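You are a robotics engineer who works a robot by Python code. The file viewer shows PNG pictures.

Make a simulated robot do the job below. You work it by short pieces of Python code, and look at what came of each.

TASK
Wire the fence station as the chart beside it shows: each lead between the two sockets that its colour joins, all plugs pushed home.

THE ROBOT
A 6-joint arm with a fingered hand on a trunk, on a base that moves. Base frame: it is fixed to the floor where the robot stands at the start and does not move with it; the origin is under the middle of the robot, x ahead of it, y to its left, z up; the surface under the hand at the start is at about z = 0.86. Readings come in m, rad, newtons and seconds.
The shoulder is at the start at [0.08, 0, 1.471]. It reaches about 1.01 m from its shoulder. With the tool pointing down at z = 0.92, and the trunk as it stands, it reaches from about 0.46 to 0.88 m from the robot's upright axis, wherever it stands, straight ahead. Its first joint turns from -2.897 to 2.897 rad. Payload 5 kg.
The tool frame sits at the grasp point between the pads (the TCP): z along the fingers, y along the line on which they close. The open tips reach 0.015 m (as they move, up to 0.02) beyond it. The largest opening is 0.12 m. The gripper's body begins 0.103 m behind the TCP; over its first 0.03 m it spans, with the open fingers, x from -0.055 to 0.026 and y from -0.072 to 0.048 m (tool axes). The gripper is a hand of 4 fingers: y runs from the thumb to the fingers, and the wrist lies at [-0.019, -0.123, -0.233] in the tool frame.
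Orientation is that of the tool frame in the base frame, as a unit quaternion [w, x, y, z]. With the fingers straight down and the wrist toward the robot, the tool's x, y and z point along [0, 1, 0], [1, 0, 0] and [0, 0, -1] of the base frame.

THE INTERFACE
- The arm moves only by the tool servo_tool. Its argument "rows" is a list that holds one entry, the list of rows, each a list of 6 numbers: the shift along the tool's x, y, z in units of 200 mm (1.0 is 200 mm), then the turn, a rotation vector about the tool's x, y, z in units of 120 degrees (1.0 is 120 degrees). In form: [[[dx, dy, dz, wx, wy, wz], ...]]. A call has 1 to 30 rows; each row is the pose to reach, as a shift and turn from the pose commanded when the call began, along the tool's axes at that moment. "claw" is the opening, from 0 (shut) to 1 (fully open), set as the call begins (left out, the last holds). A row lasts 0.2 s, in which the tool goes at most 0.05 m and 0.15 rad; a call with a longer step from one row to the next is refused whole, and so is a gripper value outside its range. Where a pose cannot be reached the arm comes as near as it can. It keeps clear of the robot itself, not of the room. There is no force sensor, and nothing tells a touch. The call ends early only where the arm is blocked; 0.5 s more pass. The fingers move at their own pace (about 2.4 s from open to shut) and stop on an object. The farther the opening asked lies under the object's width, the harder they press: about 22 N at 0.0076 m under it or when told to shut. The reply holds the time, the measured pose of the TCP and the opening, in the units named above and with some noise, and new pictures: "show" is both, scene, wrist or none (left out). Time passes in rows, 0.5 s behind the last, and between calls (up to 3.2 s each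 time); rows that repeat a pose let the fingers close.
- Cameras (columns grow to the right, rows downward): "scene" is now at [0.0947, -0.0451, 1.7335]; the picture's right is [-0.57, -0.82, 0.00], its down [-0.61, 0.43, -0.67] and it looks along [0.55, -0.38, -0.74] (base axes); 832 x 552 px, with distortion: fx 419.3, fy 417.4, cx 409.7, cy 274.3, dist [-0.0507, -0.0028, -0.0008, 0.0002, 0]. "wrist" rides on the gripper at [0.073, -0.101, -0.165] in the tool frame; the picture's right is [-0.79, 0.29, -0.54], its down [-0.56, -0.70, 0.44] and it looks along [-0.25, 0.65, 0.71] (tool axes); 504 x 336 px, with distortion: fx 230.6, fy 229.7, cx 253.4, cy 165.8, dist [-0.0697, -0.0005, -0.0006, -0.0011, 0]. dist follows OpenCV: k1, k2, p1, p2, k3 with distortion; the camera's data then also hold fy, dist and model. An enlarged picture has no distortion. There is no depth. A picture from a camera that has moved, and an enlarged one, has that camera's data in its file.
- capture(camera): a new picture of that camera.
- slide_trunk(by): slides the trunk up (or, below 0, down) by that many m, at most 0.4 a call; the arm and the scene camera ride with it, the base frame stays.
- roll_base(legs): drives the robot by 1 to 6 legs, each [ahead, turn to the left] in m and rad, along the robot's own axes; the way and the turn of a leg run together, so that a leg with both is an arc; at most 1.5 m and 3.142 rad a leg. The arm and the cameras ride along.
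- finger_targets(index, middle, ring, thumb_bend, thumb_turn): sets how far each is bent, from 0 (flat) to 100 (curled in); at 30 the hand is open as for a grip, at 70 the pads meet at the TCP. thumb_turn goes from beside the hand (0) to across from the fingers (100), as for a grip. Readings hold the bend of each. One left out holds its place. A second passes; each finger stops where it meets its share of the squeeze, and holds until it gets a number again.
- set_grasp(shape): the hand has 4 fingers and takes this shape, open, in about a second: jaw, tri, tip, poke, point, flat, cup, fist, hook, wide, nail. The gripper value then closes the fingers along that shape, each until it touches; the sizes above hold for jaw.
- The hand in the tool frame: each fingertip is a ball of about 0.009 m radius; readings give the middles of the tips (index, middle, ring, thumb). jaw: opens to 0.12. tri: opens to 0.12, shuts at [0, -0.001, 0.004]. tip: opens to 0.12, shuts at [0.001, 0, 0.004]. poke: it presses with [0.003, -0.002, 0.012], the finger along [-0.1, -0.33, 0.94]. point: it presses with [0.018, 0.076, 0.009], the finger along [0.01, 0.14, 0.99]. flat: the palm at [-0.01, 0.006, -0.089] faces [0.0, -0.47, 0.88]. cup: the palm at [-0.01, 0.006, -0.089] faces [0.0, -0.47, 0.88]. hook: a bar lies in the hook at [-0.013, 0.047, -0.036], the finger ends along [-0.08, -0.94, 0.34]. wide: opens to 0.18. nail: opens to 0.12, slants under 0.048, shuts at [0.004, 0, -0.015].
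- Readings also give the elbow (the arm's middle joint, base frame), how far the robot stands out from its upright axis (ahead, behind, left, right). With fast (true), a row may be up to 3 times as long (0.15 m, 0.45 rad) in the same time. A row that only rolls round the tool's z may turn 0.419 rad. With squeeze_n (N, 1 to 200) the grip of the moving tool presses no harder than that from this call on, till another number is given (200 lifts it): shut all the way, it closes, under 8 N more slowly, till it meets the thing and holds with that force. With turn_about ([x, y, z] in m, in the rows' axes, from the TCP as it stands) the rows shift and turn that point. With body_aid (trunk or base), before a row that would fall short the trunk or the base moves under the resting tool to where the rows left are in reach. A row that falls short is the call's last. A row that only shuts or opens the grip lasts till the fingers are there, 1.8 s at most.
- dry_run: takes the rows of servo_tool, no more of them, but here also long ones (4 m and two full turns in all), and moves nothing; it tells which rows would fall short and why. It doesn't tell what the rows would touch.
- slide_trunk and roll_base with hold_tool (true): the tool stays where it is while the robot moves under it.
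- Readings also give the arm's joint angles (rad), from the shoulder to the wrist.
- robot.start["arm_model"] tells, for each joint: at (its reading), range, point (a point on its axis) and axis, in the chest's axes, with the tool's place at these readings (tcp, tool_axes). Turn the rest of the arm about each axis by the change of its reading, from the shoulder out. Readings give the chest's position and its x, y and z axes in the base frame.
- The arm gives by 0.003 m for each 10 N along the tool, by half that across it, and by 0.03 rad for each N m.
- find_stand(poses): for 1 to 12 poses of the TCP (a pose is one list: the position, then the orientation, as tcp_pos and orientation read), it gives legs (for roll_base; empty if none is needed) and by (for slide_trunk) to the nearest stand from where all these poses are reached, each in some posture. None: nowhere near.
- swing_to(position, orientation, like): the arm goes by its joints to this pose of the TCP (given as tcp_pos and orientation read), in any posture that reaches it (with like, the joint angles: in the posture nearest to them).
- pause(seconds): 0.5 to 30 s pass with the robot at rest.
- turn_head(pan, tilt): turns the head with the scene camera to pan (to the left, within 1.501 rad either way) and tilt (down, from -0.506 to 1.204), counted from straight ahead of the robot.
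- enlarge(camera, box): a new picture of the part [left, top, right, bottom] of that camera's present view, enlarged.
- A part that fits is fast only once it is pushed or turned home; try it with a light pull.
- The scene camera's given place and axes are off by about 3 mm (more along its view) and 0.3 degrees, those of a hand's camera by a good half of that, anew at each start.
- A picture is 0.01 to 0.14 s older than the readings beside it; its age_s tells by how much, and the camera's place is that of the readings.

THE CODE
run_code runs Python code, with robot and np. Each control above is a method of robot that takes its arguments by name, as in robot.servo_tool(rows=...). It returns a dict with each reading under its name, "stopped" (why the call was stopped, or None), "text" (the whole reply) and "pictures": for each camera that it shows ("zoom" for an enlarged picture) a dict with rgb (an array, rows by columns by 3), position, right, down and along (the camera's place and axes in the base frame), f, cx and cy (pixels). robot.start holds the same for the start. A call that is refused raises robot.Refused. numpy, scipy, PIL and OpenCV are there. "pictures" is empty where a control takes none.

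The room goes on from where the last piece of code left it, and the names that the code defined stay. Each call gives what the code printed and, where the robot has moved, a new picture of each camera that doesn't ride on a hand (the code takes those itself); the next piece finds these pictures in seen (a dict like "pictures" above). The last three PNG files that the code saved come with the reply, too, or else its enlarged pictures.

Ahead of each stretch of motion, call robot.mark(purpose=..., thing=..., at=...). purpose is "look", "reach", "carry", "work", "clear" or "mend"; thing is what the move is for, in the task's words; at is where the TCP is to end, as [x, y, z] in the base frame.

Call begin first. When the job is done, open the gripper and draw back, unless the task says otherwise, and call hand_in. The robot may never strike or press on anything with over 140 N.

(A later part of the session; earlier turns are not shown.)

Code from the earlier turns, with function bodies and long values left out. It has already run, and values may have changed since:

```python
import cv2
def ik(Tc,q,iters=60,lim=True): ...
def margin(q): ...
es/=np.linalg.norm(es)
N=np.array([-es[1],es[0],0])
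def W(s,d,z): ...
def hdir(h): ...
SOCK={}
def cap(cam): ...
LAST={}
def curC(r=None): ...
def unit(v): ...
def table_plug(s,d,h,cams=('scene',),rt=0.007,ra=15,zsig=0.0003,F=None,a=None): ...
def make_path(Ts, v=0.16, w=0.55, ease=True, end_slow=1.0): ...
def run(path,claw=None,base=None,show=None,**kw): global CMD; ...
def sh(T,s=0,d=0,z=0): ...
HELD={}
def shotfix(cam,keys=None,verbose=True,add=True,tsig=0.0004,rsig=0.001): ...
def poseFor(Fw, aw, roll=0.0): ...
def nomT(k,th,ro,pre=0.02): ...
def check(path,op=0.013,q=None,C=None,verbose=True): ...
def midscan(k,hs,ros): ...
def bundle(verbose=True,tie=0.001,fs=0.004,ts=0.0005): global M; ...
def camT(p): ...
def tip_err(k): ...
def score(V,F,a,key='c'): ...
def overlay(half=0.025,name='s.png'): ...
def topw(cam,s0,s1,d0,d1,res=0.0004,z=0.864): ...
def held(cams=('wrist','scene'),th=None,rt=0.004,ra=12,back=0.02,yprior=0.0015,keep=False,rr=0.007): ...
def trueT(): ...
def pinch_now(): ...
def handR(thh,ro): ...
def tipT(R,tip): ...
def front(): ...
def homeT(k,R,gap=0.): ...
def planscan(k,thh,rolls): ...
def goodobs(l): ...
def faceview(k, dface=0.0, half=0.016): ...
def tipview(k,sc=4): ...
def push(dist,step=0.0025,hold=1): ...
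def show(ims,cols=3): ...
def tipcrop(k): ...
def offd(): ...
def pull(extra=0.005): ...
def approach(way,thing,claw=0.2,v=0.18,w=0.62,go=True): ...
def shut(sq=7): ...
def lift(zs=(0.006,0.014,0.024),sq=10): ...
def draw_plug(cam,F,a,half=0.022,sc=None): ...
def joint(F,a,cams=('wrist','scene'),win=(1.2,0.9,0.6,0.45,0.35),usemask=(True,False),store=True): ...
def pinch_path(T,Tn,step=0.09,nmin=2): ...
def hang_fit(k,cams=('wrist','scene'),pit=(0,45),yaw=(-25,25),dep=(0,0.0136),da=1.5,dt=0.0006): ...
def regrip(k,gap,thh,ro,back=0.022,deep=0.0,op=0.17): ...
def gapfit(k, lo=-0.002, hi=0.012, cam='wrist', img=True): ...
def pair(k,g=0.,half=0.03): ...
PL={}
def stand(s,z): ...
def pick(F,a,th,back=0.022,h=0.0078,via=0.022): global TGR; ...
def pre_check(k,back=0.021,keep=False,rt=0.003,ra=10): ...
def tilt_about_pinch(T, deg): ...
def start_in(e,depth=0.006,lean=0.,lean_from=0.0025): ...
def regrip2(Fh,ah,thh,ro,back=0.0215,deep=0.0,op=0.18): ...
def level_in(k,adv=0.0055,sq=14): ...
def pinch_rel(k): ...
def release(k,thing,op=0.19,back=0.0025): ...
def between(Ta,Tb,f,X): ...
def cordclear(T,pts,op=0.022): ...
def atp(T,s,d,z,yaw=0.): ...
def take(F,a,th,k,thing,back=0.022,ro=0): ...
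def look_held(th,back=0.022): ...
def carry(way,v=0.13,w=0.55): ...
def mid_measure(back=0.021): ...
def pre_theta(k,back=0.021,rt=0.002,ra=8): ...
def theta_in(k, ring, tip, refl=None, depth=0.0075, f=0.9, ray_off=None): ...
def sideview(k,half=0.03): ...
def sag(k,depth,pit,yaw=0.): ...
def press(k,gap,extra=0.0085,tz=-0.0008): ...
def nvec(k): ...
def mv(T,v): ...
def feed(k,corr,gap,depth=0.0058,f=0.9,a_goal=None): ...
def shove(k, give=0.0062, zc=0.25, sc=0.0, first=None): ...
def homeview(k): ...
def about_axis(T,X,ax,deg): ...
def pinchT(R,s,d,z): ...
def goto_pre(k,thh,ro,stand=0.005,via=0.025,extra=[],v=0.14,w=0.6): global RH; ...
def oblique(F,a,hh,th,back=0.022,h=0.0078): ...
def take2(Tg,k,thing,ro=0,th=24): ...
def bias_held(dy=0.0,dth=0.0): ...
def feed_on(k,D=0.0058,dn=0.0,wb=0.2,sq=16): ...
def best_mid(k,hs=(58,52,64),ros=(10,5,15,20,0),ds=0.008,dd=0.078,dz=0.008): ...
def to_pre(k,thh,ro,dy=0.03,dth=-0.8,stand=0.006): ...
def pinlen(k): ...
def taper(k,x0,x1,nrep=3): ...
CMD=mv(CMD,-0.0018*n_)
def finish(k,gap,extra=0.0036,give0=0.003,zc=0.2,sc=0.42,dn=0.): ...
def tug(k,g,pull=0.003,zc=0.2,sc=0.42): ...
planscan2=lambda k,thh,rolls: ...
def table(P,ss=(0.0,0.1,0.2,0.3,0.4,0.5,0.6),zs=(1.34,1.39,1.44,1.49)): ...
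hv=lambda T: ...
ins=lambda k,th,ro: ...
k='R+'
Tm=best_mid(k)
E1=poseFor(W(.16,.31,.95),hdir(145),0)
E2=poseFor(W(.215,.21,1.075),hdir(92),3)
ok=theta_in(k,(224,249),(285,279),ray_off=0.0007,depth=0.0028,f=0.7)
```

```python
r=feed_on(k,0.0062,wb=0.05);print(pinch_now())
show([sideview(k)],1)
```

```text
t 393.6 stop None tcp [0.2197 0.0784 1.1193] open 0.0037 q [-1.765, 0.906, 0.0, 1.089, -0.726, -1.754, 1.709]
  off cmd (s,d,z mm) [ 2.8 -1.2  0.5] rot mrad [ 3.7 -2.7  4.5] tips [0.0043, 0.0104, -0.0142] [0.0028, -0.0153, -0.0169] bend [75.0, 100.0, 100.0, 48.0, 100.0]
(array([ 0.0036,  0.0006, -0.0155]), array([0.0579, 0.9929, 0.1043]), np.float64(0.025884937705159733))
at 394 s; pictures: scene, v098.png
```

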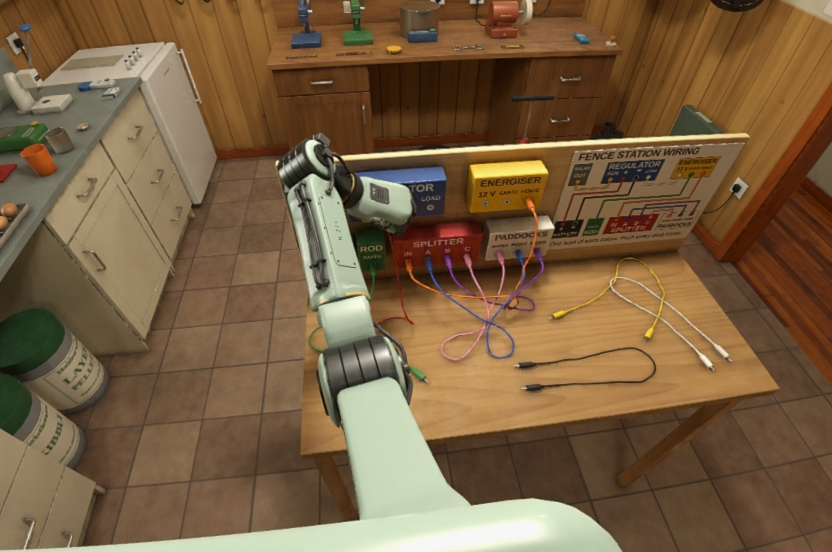

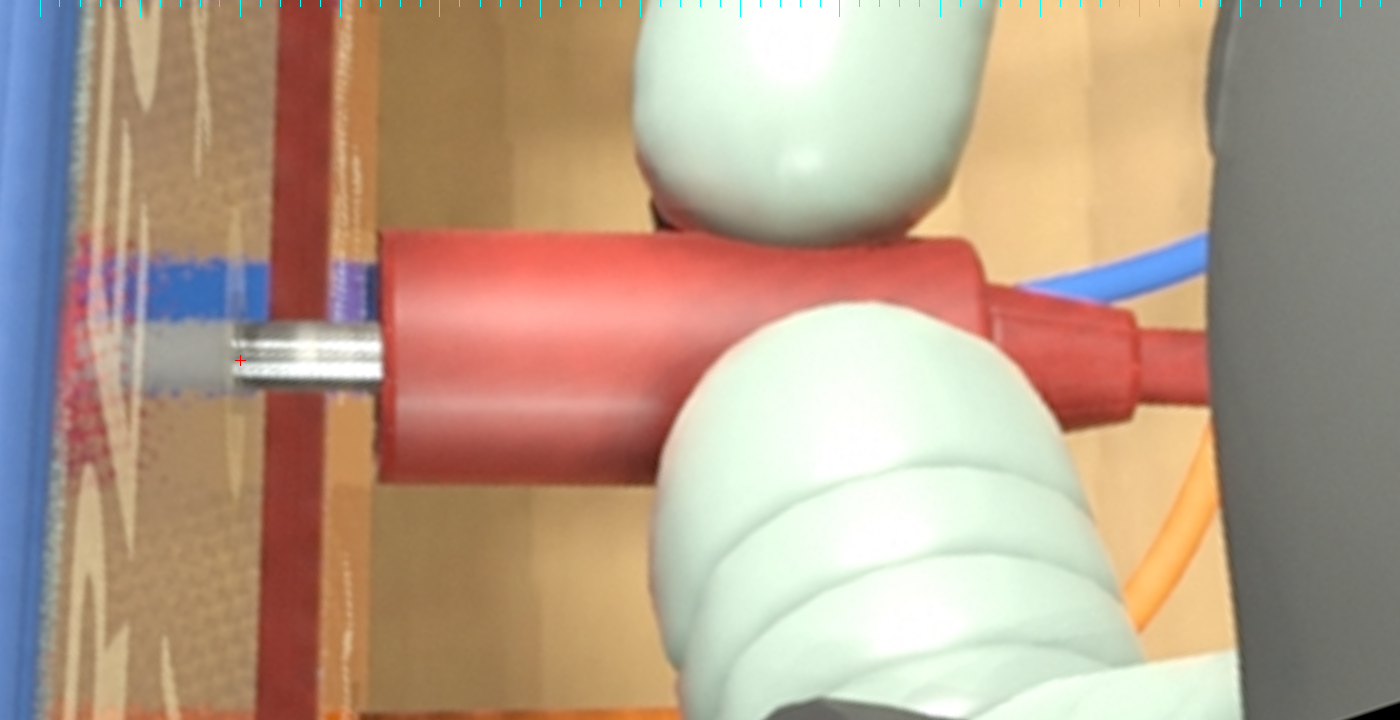

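```python
Tb=CMD
r=run([sh(Tb,d=-x*1e-3,s=s*1e-3) for x,s in((2,-0.1),(4.2,-0.3),(6.4,-0.5),(8.6,-0.8))],base=CMD,claw=0,squeeze_n=17);print(pinch_now())
show([sideview(k)],1)
```

```text
t 394.9 stop None tcp [0.2203 0.073  1.1202] open 0.0037 q [-1.763, 0.93, 0.0, 1.044, -0.724, -1.74, 1.726]
  off cmd (s,d,z mm) [4.2 2.  1.4] rot mrad [ 0.9 -0.7 10. ] tips [0.0105, 0.0098, -0.0139] [0.0021, -0.0158, -0.0171] bend [75.0, 100.0, 100.0, 48.0, 100.0]
(array([ 0.0063, -0.    , -0.0155]), array([0.3096, 0.9435, 0.1179]), np.float64(0.027132268611378595))
at 395 s; pictures: scene, v099.png
```

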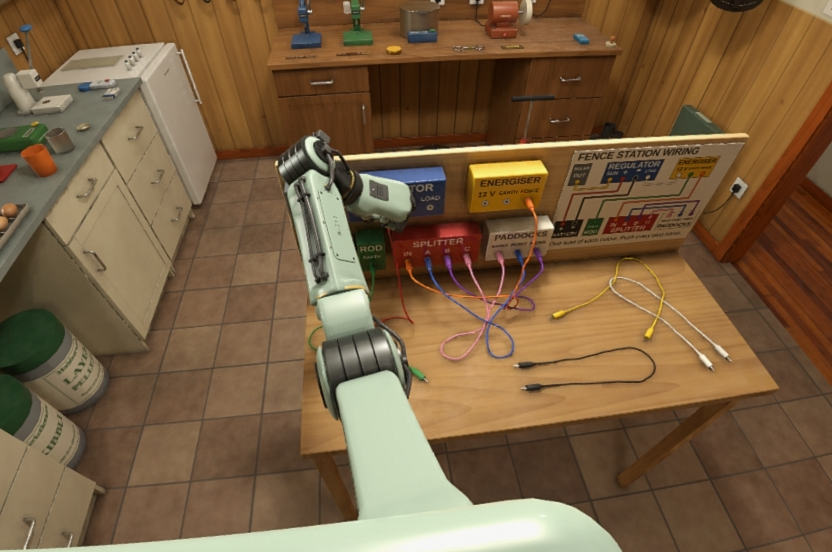

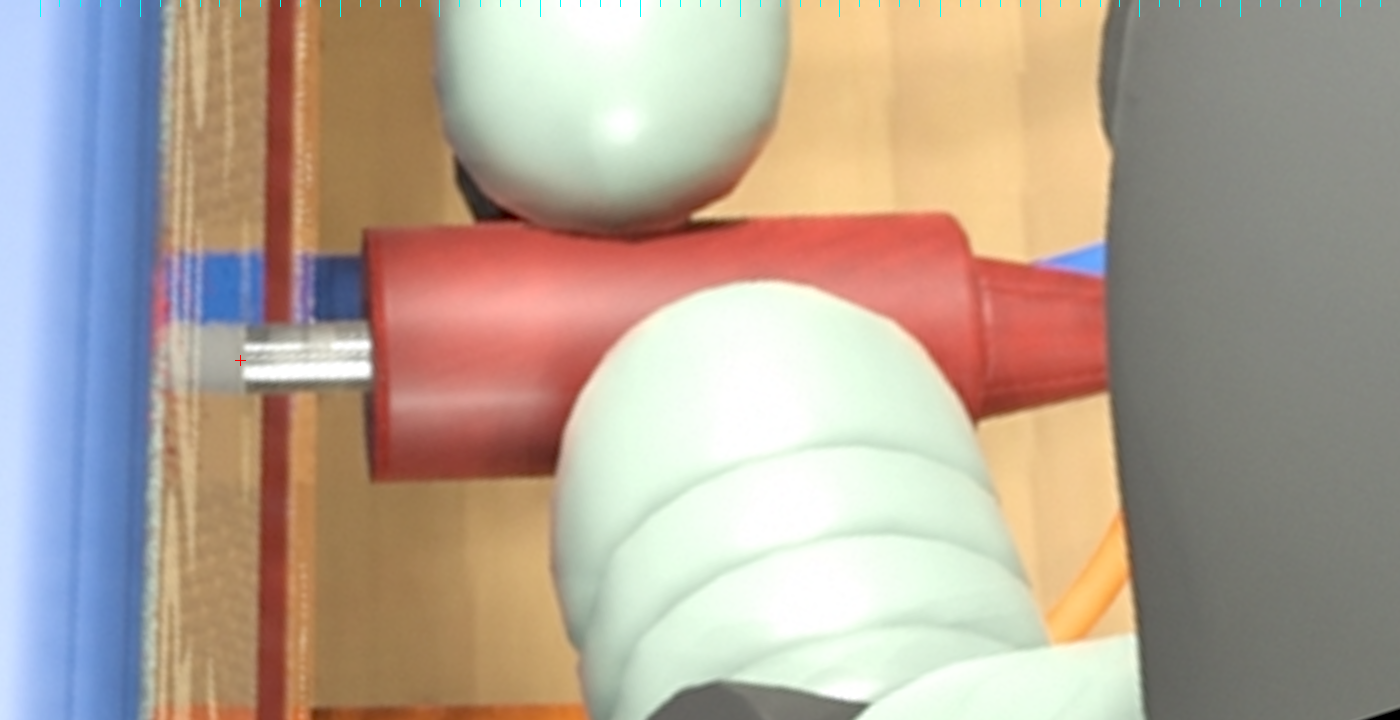

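```python
Fh,ah=sag(k,0.0073,2.5); Tn=regrip2(Fh,ah,25,0,back=0.0388,deep=-0.0018,op=0.16)
print(pinch_now(),np.round(pinch_rel(k)*1e3,1),np.round([nvec(k)[0]@es,nvec(k)[0][2]],2),np.round([nvec(k)[1]@es,nvec(k)[1][2]],2))
show([sideview(k)],1)
```

```text
rows 5 ik err 0.0001 margin 0.28 elbow 1.06 step 0.05 forearm 0.270 q [-1.78  0.81  1.25 -0.73 -1.72  1.68] {'table': (0.2652, 2, 4), 'board': (0.0624, 11, 0), 'box': (0.0164, 11, 0), 'plug': (0.1464, 0, 4)}
t 398.0 stop None tcp [0.2204 0.0921 1.1122] open 0.0203 q [-1.768, 0.801, 0.0, 1.262, -0.728, -1.726, 1.665]
  off cmd (s,d,z mm) [ 5.5  0.9 -1.7] rot mrad [-2.3 -5.9 -5.6] tips [0.0042, 0.019, -0.0157] [0.0027, -0.0194, -0.0169] bend [72.0, 93.0, 95.0, 48.0, 100.0]
 pinch [ 1.5 45.  -2.1] goal [ 0.  45.1 -0.2]
(array([ 0.0034,  0.0028, -0.0163]), array([0.039 , 0.9988, 0.0312]), np.float64(0.038448016853928894)) [ 1.5 45.  -2.1] [0.86 0.52] [ 0.52 -0.86]
at 398 s; pictures: scene, v100.png
```

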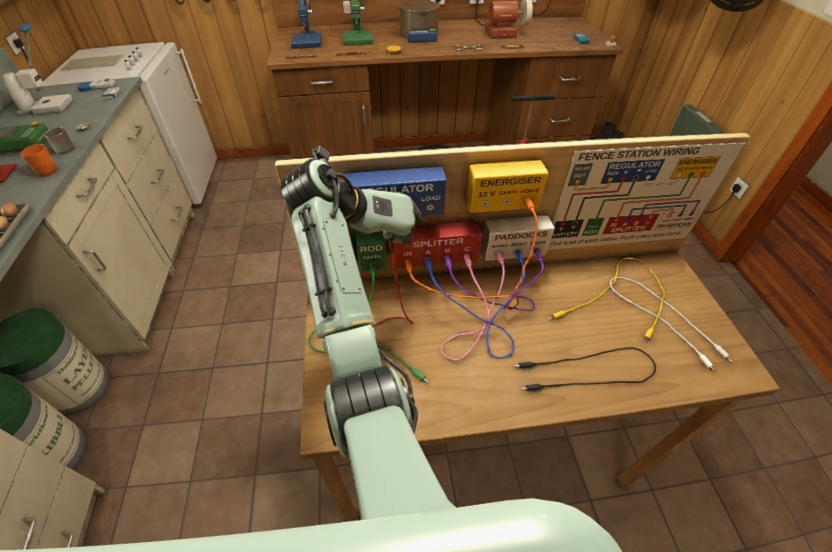

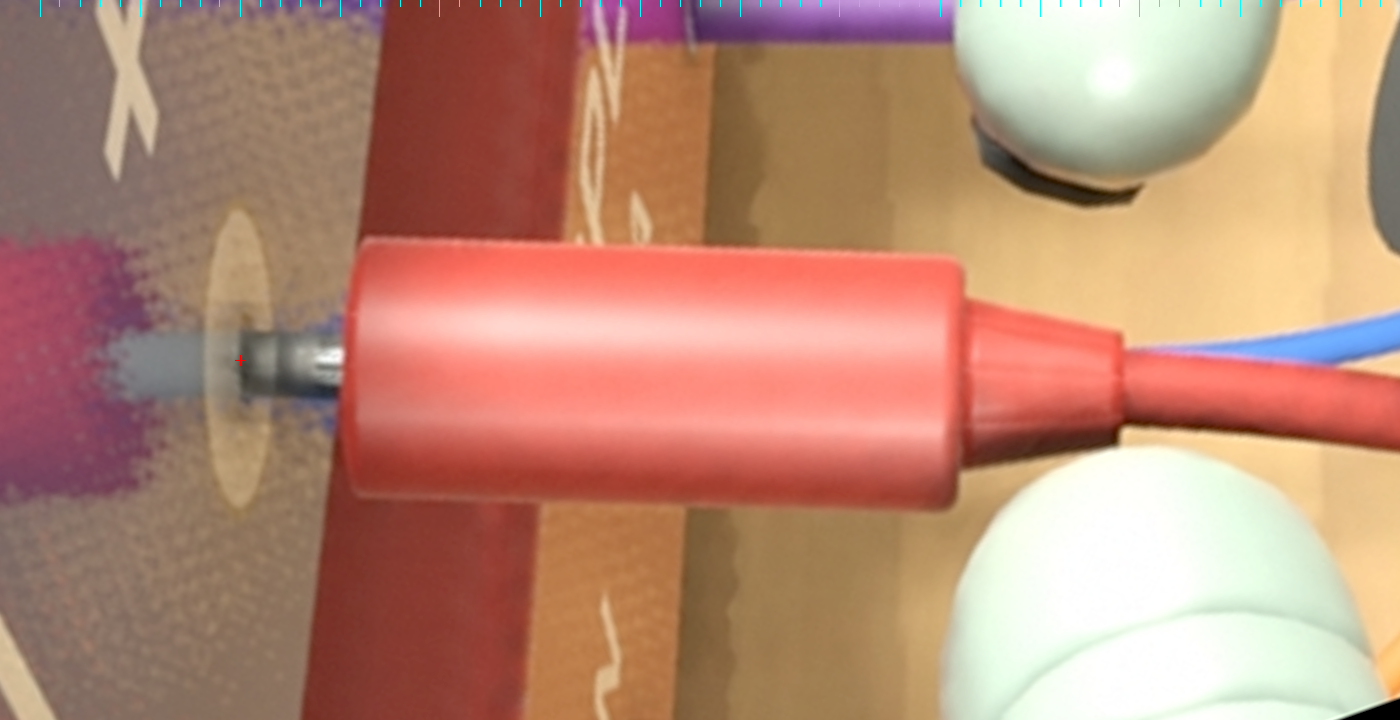

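```python
Tb=CMD
r=run([sh(Tb,s=-0.0019,d=-0.0009,z=0.0018)]*3,base=CMD,claw=0.0,squeeze_n=12)
print(pinch_now(),np.round(pinch_rel(k)*1e3,1))
show([sideview(k)],1)
```

```text
t 399.1 stop None tcp [0.2183 0.0922 1.1146] open 0.0007 q [-1.772, 0.801, 0.0, 1.265, -0.733, -1.724, 1.67]
  off cmd (s,d,z mm) [ 5.4  1.8 -1.1] rot mrad [-3.7  4.4 -3.7] tips [0.0058, 0.0094, -0.0128] [0.0033, -0.0133, -0.0152] bend [75.0, 93.0, 95.0, 49.0, 100.0]
(array([ 0.0046,  0.0011, -0.014 ]), array([0.1089, 0.9885, 0.1045]), np.float64(0.022963013739489856)) [-0.6 45.5  0.3]
at 399 s; pictures: scene, v101.png
```

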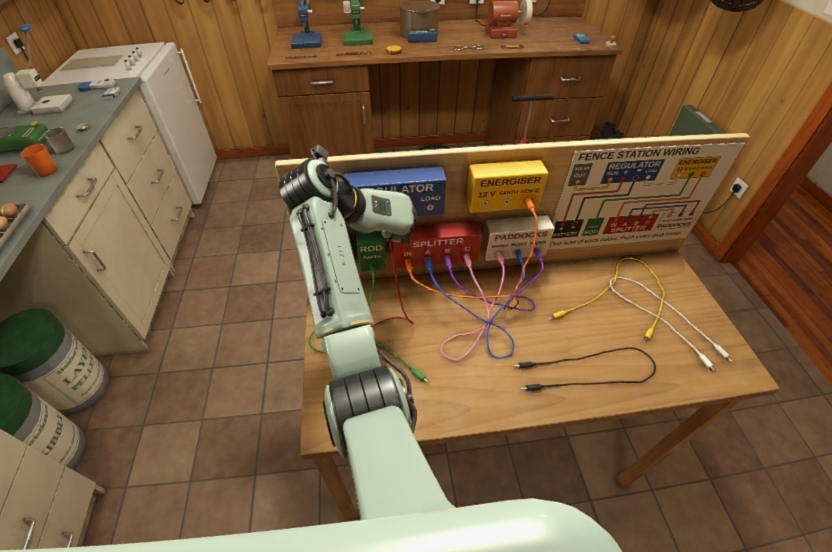

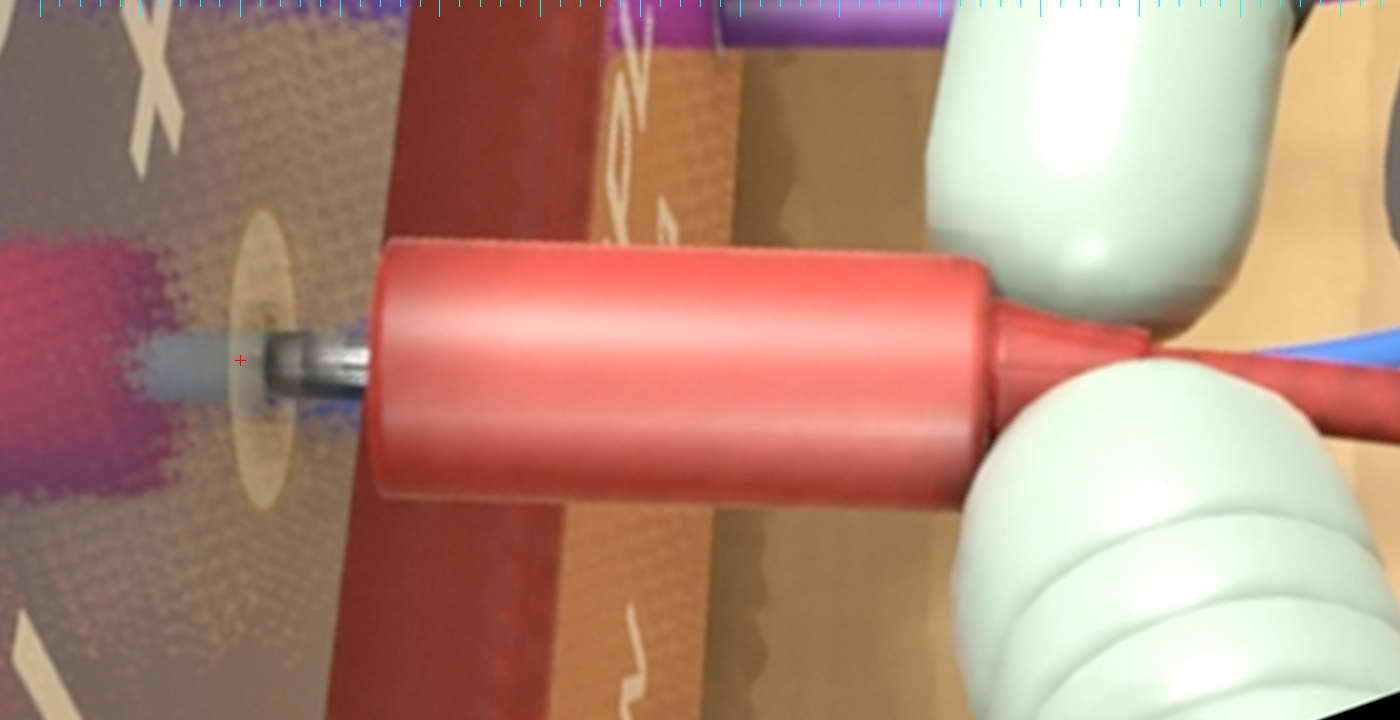

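```python
Tb=CMD
r=run([sh(Tb,d=-x*1e-3,s=s*1e-3,z=z*1e-3) for x,s,z in((2.4,-0.0,1.1),(5,-0.6,1.3),(7.6,-1.0,1.1),(10.2,-1.2,1.0),(12.8,-1.9,0.6))],base=CMD,claw=0,squeeze_n=14)
print(pinch_now(),np.round(pinch_rel(k)*1e3,1))
show([sideview(k)],1)
```

```text
t 400.4 stop None tcp [0.2177 0.084  1.1151] open 0.0008 q [-1.77, 0.829, 0.0, 1.208, -0.731, -1.707, 1.691]
  off cmd (s,d,z mm) [ 6.7  6.4 -1.2] rot mrad [-5.4  0.4  2.1] tips [0.0051, 0.0081, -0.0148] [0.0021, -0.0127, -0.0172] bend [75.0, 100.0, 100.0, 49.0, 100.0]
(array([ 0.0036,  0.0007, -0.016 ]), array([0.1418, 0.9834, 0.1135]), np.float64(0.021151832071950646)) [-0.1 36.7  0.7]
at 400 s; pictures: scene, v102.png
```

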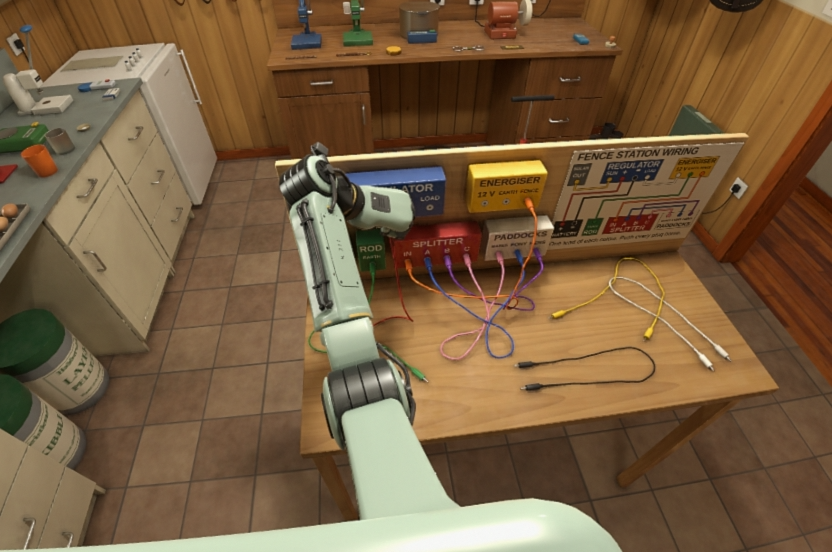

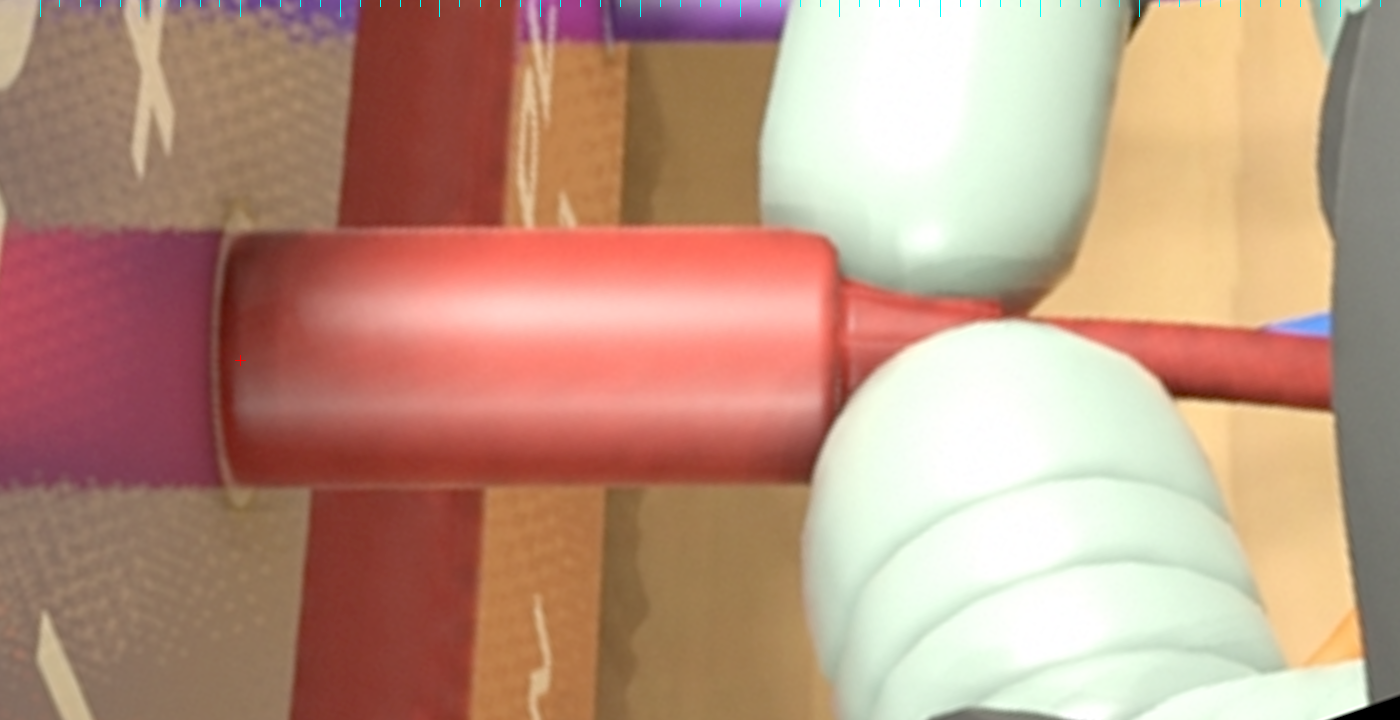

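```python
tug(k,0.0052,sc=0.33)
im=sideview(k)
shotfix('scene',add=False,verbose=False)
Fg,ag,ims=table_plug(0,0,0,F=PL['G2'][0],a=PL['G2'][1])
show([cv2.resize(im,None,fx=0.6,fy=0.6,interpolation=cv2.INTER_AREA),topw('scene',-0.02,0.40,0.03,0.42,res=0.0006),ims[0],topw('wrist',-0.02,0.40,0.03,0.42,res=0.0006)],2)
```

```text
t 401.4 stop None tcp [0.2187 0.0856 1.116 ] open 0.0004 q [-1.77, 0.817, 0.0, 1.237, -0.731, -1.716, 1.677]
  off cmd (s,d,z mm) [ 5.9 -0.2 -1.3] rot mrad [-1.5  2.3 -5.2] tips [0.0046, 0.0076, -0.0141] [0.0014, -0.0118, -0.016] bend [75.0, 100.0, 100.0, 49.0, 100.0]
 pinch [-0.2 38.6  0.3]
plug mid [0.2568 0.3003 0.8664] head -140.4 pitch 0.5 score 23.0 ['27:0.00 14:-0.01 6:0.13 6:-0.06 2:-0.28 1:-0.15']
at 401 s; pictures: scene, v103.png
```

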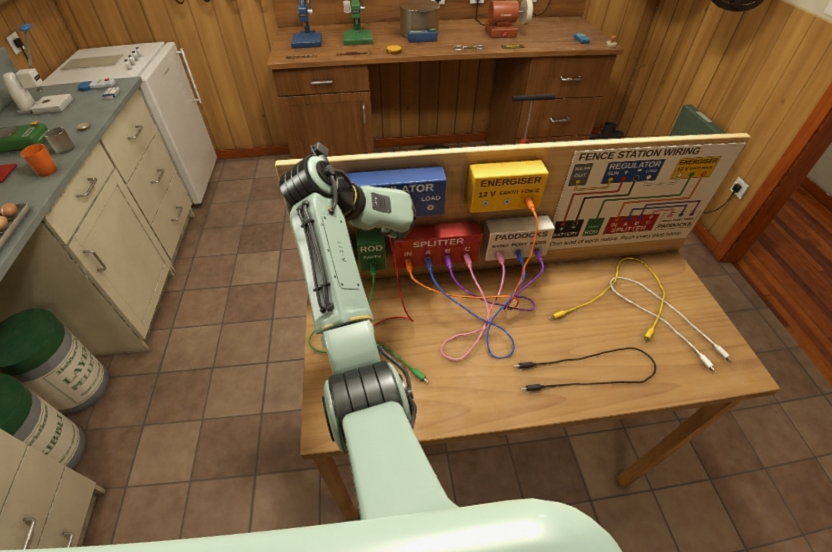

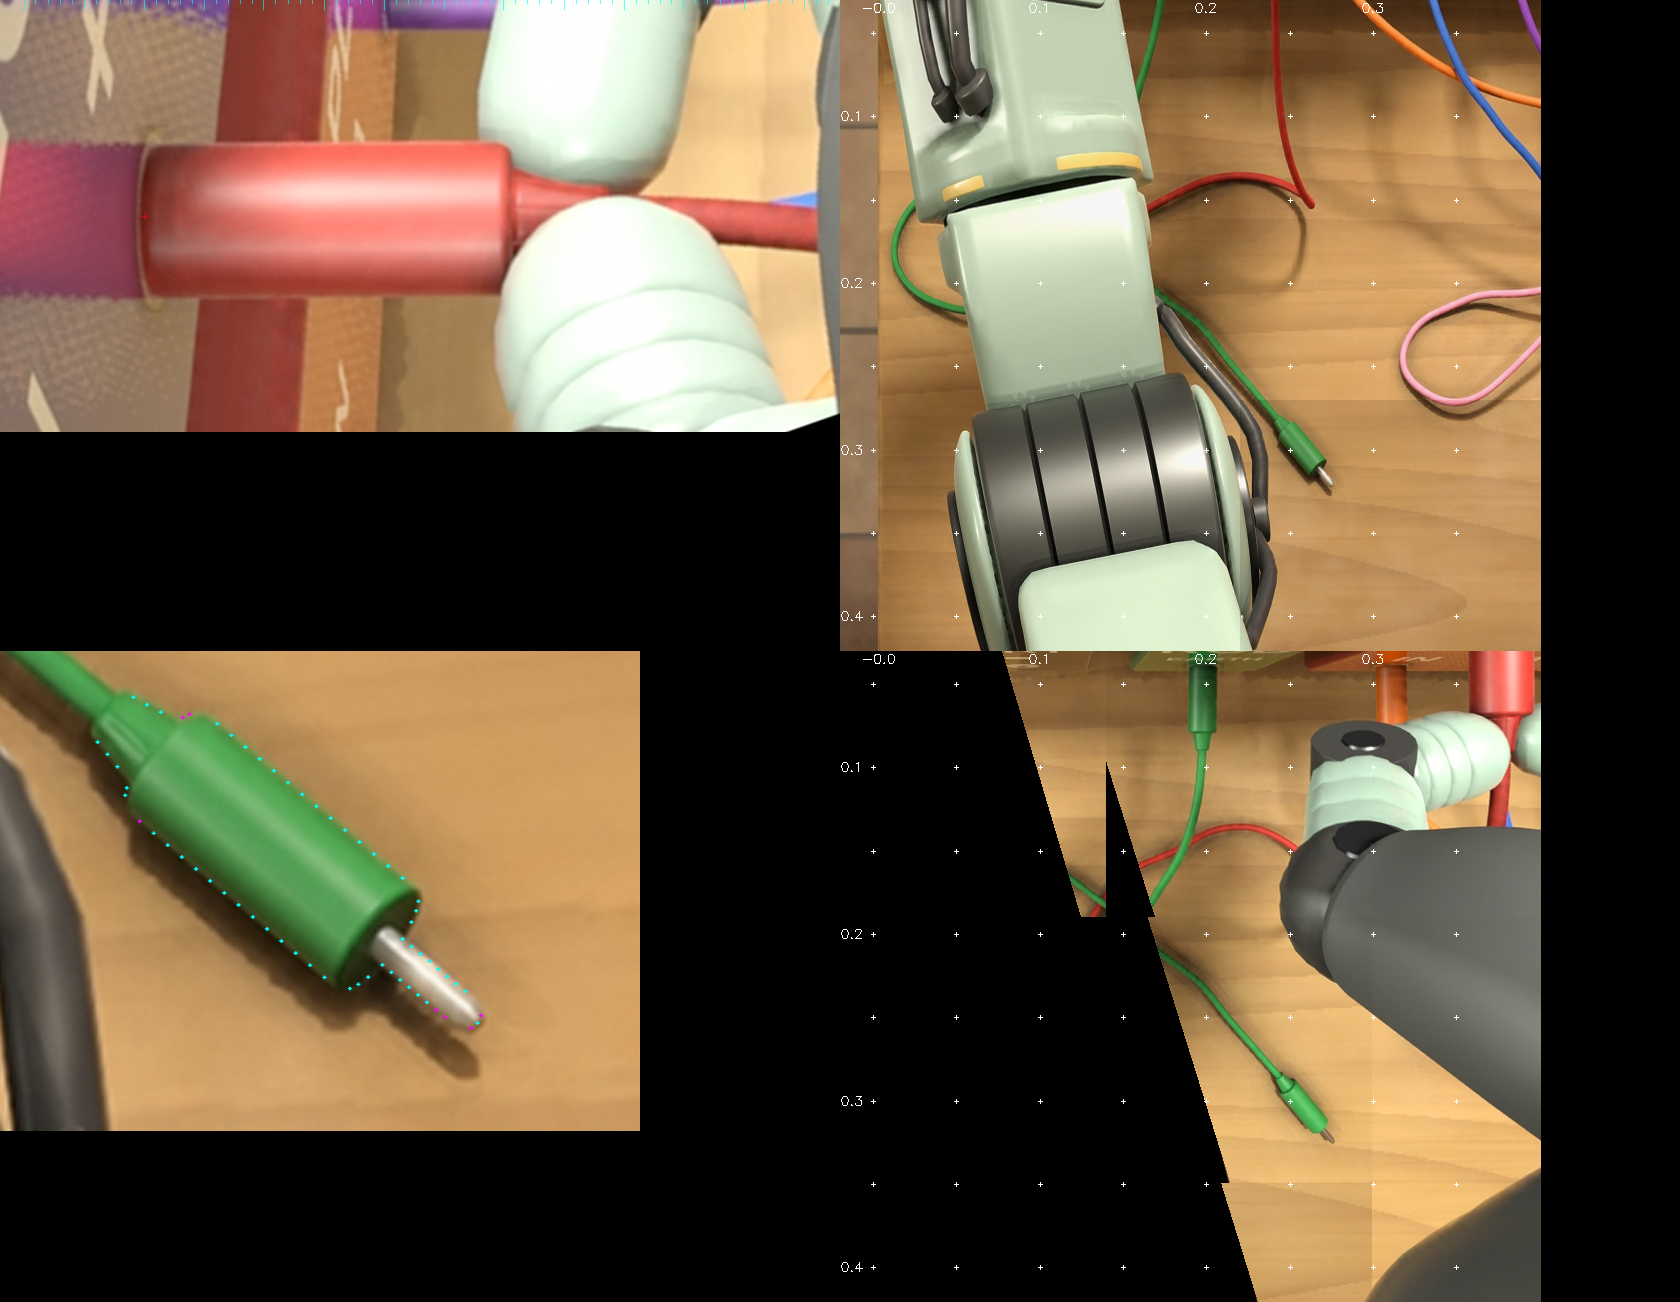

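```python
PL['G2']=(Fg,ag)
T0_,T1_=release('R+','red lead plug in REGULATOR +',op=0.17,back=0.0015)
F,a=PL['G2'];Th=sh(oblique(F,a,-134,150,0.024),z=0.033)
way=[T0_,T1_,between(T1_,Th,0.25,W(.225,.20,1.135)),between(T1_,Th,0.8,W(.25,.29,.98)),Th]
path=make_path(way,v=0.18,w=0.62);ok,q=check(path,0.024)
cp=[W(.216,.11,1.12),W(.22,.135,1.08),W(.225,.15,1.02),W(.235,.17,.95),W(.255,.195,.89)];print([round(cordclear(T,cp),3) for T in path])
if ok:
    robot.mark(purpose='reach',thing='green lead, second plug',at=Th[:3,3].tolist());run(path,base=T0_,claw=0.195)
    shotfix('scene',add=False,verbose=False)
    F2,a2,ims=table_plug(0,0,0,cams=('wrist',),rt=0.004,ra=8,F=F,a=a);show(ims,2)
```

```text
t 402.4 stop None tcp [0.2185 0.0851 1.116 ] open 0.0217 q [-1.77, 0.819, 0.0, 1.232, -0.73, -1.712, 1.677]
  off cmd (s,d,z mm) [ 5.7  0.8 -1.3] rot mrad [-1.5  2.3 -5.2] tips [0.0037, 0.02, -0.0149] [0.0028, -0.0199, -0.0171] bend [72.0, 94.0, 95.0, 48.0, 100.0]
rows 15 ik err 0.0001 margin 0.01 elbow 1.25 step 0.16 forearm 0.161 q [-1.8   0.37  1.38 -0.82 -1.7   0.69] {'table': (0.035, 2, 14), 'board': (0.077, 0, 0), 'box': (0.031, 0, 0), 'plug': (0.0064, 0, 0)}
[np.float64(0.018), np.float64(0.027), np.float64(0.035), np.float64(0.059), np.float64(0.084), np.float64(0.094), np.float64(0.097), np.float64(0.102), np.float64(0.096), np.float64(0.09), np.float64(0.08), np.float64(0.075), np.float64(0.06), np.float64(0.051), np.float64(0.047)]
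at 402 s; pictures: scene
```

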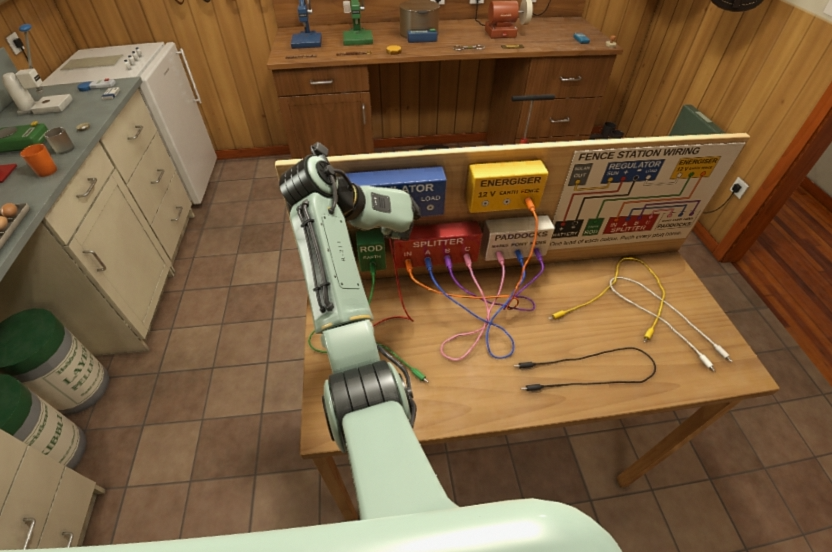

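```python
def bestway(cands,op=0.024,v=0.18,w=0.62,cp=None):
    out=[]
    for way in cands:
        path=make_path(way,v=v,w=w);q=np.array(LAST['joint angles'],float);Ci=np.linalg.inv(curC());mm=9;me=0
        for T in path: q,e=ik(Ci@T,q);mm=min(mm,margin(q));me=max(me,e)
        out.append((round(mm if me<1e-3 else -1,3),len(path),round(min(cordclear(T,cp) for T in path[2:]),3) if cp else None))
    print(out);return out
T0_=trueT();T1_=sh(mv(T0_,-0.014*unit(T0_[:3,2]-N*(T0_[:3,2]@N))),d=0.018)
c=[[T0_,T1_,between(T1_,Th,f1,W(.225,d1,z1)),between(T1_,Th,0.85,W(.25,.28,.95)),Th] for f1,d1,z1 in((0.15,.185,1.09),(0.25,.185,1.09),(0.35,.19,1.07),(0.15,.2,1.06))]
o=bestway(c,cp=cp);way=c[int(np.argmax([x[0] for x in o]))]
path=make_path(way,v=0.18,w=0.62);ok,q=check(path,0.024)
if ok and max(x[0] for x in o)>0.05:
    robot.mark(purpose='reach',thing='green lead, second plug',at=Th[:3,3].tolist());run(path,base=T0_,claw=0.195)
    shotfix('scene',add=False,verbose=False)
    F2,a2,ims=table_plug(0,0,0,cams=('wrist',),rt=0.004,ra=8,F=F,a=a);show(ims,2)
```

```text
[(np.float64(0.128), 15, np.float64(0.029)), (np.float64(0.116), 14, np.float64(0.029)), (np.float64(0.137), 14, np.float64(0.025)), (np.float64(0.162), 16, np.float64(0.026))]
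rows 16 ik err 0.0001 margin 0.16 elbow 1.26 step 0.11 forearm 0.161 q [-1.8   0.37  1.38 -0.82 -1.7   0.69] {'table': (0.035, 2, 15), 'board': (0.0788, 0, 0), 'box': (0.0328, 0, 0), 'plug': (0.0067, 0, 0)}
t 406.1 stop None tcp [0.2622 0.3038 0.8898] open 0.0235 q [-1.794, 0.367, 0.0, 1.388, -0.813, -1.702, 0.67]
  off cmd (s,d,z mm) [3.8 1.9 1.5] rot mrad [ 2.5 -3.2 -6.8] tips [0.0044, 0.0212, -0.0151] [0.0021, -0.0208, -0.0168] bend [72.0, 93.0, 95.0, 48.0, 100.0]
plug mid [0.258  0.3007 0.8664] head -140.7 pitch -0.0 score 20.8 ['27:-0.01 0:0.00 6:0.02 6:-0.01 4:0.00 0:0.00']
at 406 s; pictures: scene, v104.png
```

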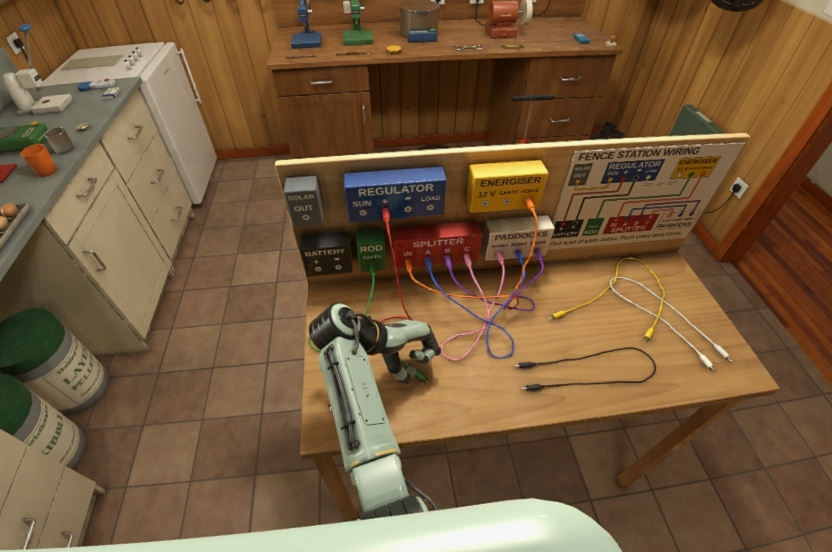

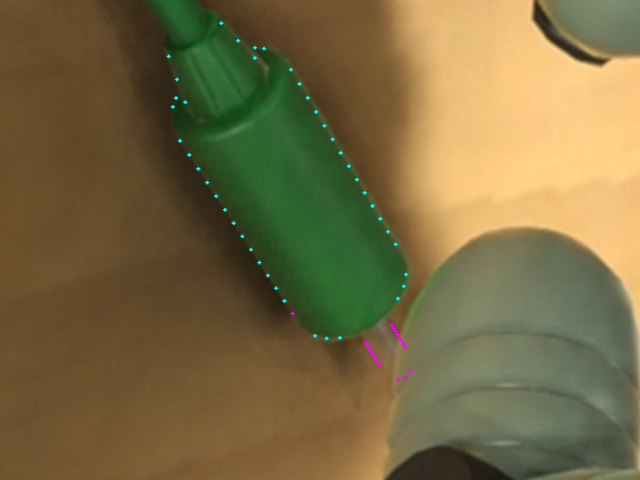

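```python
k='EARTH'
ok=take2(oblique(F2,a2,-136,149,back=0.024),k,'green lead, second plug',ro=-25,th=150)
print(ok)
if ok: F,a=look_held(149,0.024)
```

```text
rows 4 ik err 0.0001 margin 0.31 elbow 1.24 step 0.06 forearm 0.135 q [-1.8   0.39  1.24 -0.82 -1.66  0.78] {'table': (0.0019, 2, 3), 'board': (0.2199, 4, 3), 'box': (0.1755, 4, 2), 'plug': (0.1389, 4, 0)}
t 407.3 stop None tcp [0.2647 0.2999 0.8595] open 0.0238 q [-1.796, 0.394, 0.0, 1.241, -0.824, -1.653, 0.78]
  off cmd (s,d,z mm) [ 5.3 -2.7  4. ] rot mrad [-6.9  2.3  5. ] tips [0.0044, 0.0212, -0.0151] [0.0021, -0.0208, -0.0168] bend [72.0, 93.0, 95.0, 48.0, 100.0]
 pinch height 11.2
t 408.4 stop None tcp [0.2641 0.2983 0.8586] open 0.0102 q [-1.796, 0.396, 0.0, 1.243, -0.824, -1.651, 0.78]
  tips [0.0054, 0.0134, -0.0155] [0.0024, -0.0155, -0.0169] bend [74.0, 93.0, 95.0, 48.0, 100.0]
 tips apart 29.1
t 409.6 stop None tcp [0.2631 0.3007 0.8806] open 0.008 q [-1.796, 0.393, 0.0, 1.312, -0.827, -1.7, 0.728]
  off cmd (s,d,z mm) [ 3.7 -1.9  1.1] rot mrad [-1.9  1.8 -0.9] tips [0.0048, 0.0118, -0.0152] [0.0024, -0.0155, -0.0169] bend [74.0, 99.0, 100.0, 48.0, 100.0]
True
 held tip [-27.    2.3   6.1] a [-0.876  0.011  0.482] theta 151.2 front 23.9 off axis [2.3 0.7 4.1] a.y -0.036 tips 27.5 ['15:-0.03 6:-0.03 5:-0.09 3:0.03 4:0.01 0:0.00']
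at 410 s; pictures: scene, v105.png
```

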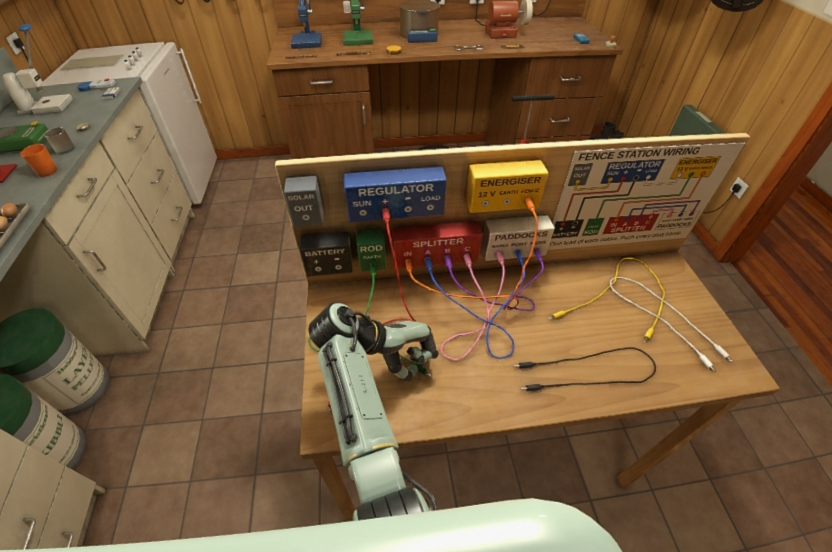

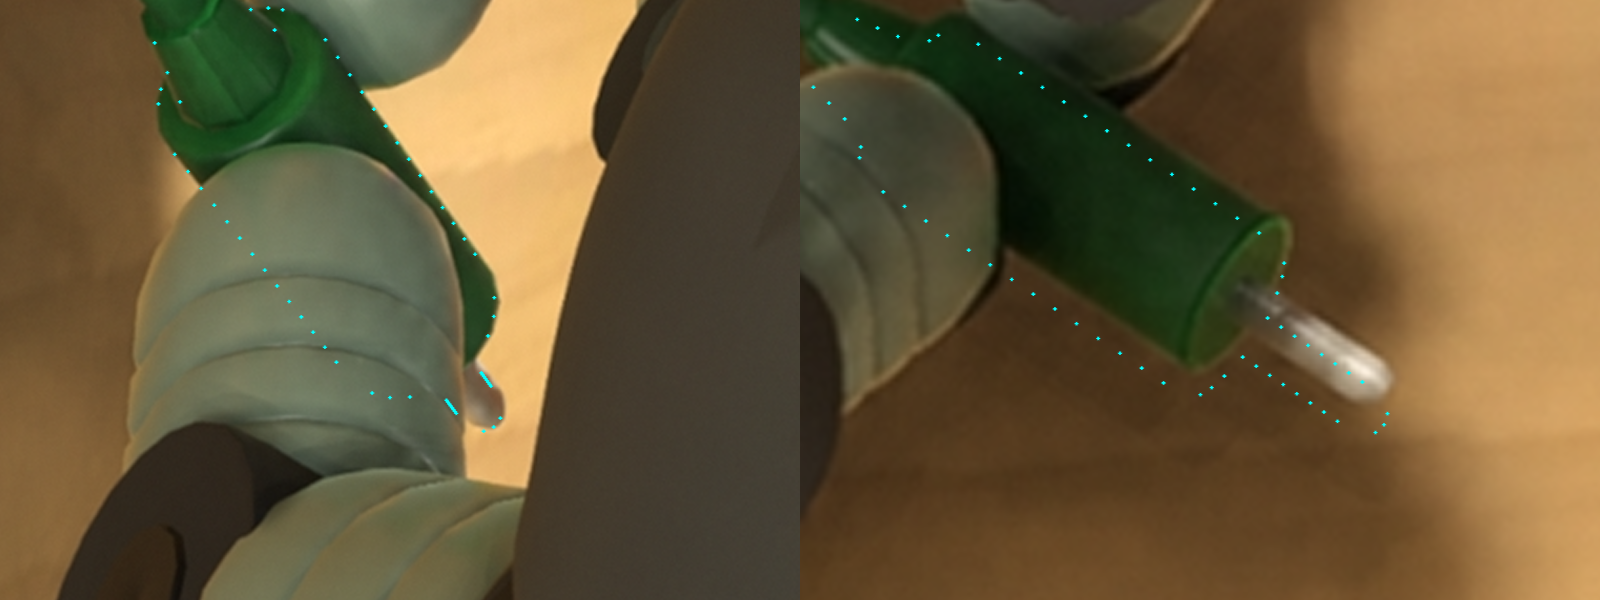

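```python
planscan(k,152,(-22,-26,-30))
ro=-27
RH=handR(152,ro);T1=tipT(RH,SOCK[k]-0.025*N);T2=tipT(RH,SOCK[k]-0.007*N)
c=[[trueT(),poseFor(W(.33,d1,z1),hdir(h1),-8),poseFor(W(.44,d2,z2),hdir(h2),-20),T1,T2] for d1,z1,h1,d2,z2,h2 in((.29,.96,-105,.18,1.09,-42),(.28,.95,-100,.16,1.09,-35),(.27,.96,-95,.16,1.08,-30))]
cp=[W(.216,.11,1.12),W(.22,.135,1.08),W(.225,.15,1.02),W(.235,.17,.95),W(.255,.195,.89),W(.529,.10,1.125),W(.529,.125,1.09),W(.53,.135,1.03)]
o=bestway(c,cp=cp,v=0.14,w=0.6);check(make_path(c[1],v=0.14,w=0.6),0.008)
```

```text
152 -22 cam [0.542 0.221 1.275] {'board': (0.044, 7), 'box': (-0.002, 7), 'plug': (0.0141, 11)} ik 0.31 0.39
152 -26 cam [0.532 0.221 1.279] {'board': (0.044, 7), 'box': (-0.002, 7), 'plug': (0.0173, 11)} ik 0.39 0.38
152 -30 cam [0.521 0.221 1.283] {'board': (0.044, 7), 'box': (-0.002, 7), 'plug': (0.02, 1)} ik 0.44 0.38
[(np.float64(0.243), 24, np.float64(0.027)), (np.float64(0.258), 24, np.float64(0.027)), (np.float64(0.26), 24, np.float64(0.027))]
rows 24 ik err 0.0001 margin 0.26 elbow 0.84 step 0.16 forearm 0.157 q [-1.17  1.09  0.84  0.35 -1.63 -2.15] {'table': (0.0278, 2, 0), 'board': (0.0586, 7, 23), 'box': (0.0126, 7, 23), 'plug': (0.0212, 11, 23)}
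at 410 s; pictures: none, as the robot has not moved
```

```python
robot.mark(purpose='carry',thing='green lead, second plug, to ENERGISER EARTH',at=T2[:3,3].tolist())
ro=-26
ok=goto_pre(k,152,ro,stand=0.007,via=0.025,extra=c[1][1:3])
if ok:
    e=pre_check(k,0.024,keep=True,rt=0.004,ra=14)
    shotfix('scene',add=False,verbose=False);T=trueT();F=T[:3,:3]@HELD['F']+T[:3,3];a=T[:3,:3]@HELD['a']
    show([draw_plug('scene',F,a)[0]],1)
```

```text
rows 25 ik err 0.0001 margin 0.26 elbow 0.82 step 0.16 forearm 0.157 q [-1.17  1.09  0.82  0.37 -1.63 -2.15] {'table': (0.0278, 2, 0), 'board': (0.0586, 7, 24), 'box': (0.0126, 7, 24), 'plug': (0.0205, 11, 24)}
t 415.2 stop None tcp [0.4895 0.0817 1.1247] open 0.0066 q [-1.164, 1.108, 0.0, 0.792, 0.374, -1.613, -2.152]
  off cmd (s,d,z mm) [ 3.8 -2.1 -0. ] rot mrad [-0.5  1.3  8. ] tips [0.0048, 0.0118, -0.0152] [0.0031, -0.0152, -0.0162] bend [74.0, 100.0, 100.0, 48.0, 100.0]
 fix wrist ['OUT', 'SUN', 'R-', 'B+', 'B-'] [-0.35 -1.61  1.1  -0.37  1.4   0.11] rms 0.04
 held tip [-30.3  -0.2   5.9] a [-0.893  0.037  0.449] theta 153.3 front 26.6 off axis [ 1.7 -3.   3.6] a.y -0.002 tips 27.1 ['7:0.02 0:0.00 3:0.02 0:0.00 3:-0.03 0:0.00']
 tip - socket (s,d,z) mm [7.4  0.68 3.52] axis: right -1.5 up 0.7 deg
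at 416 s; pictures: scene, v106.png, v107.png
```

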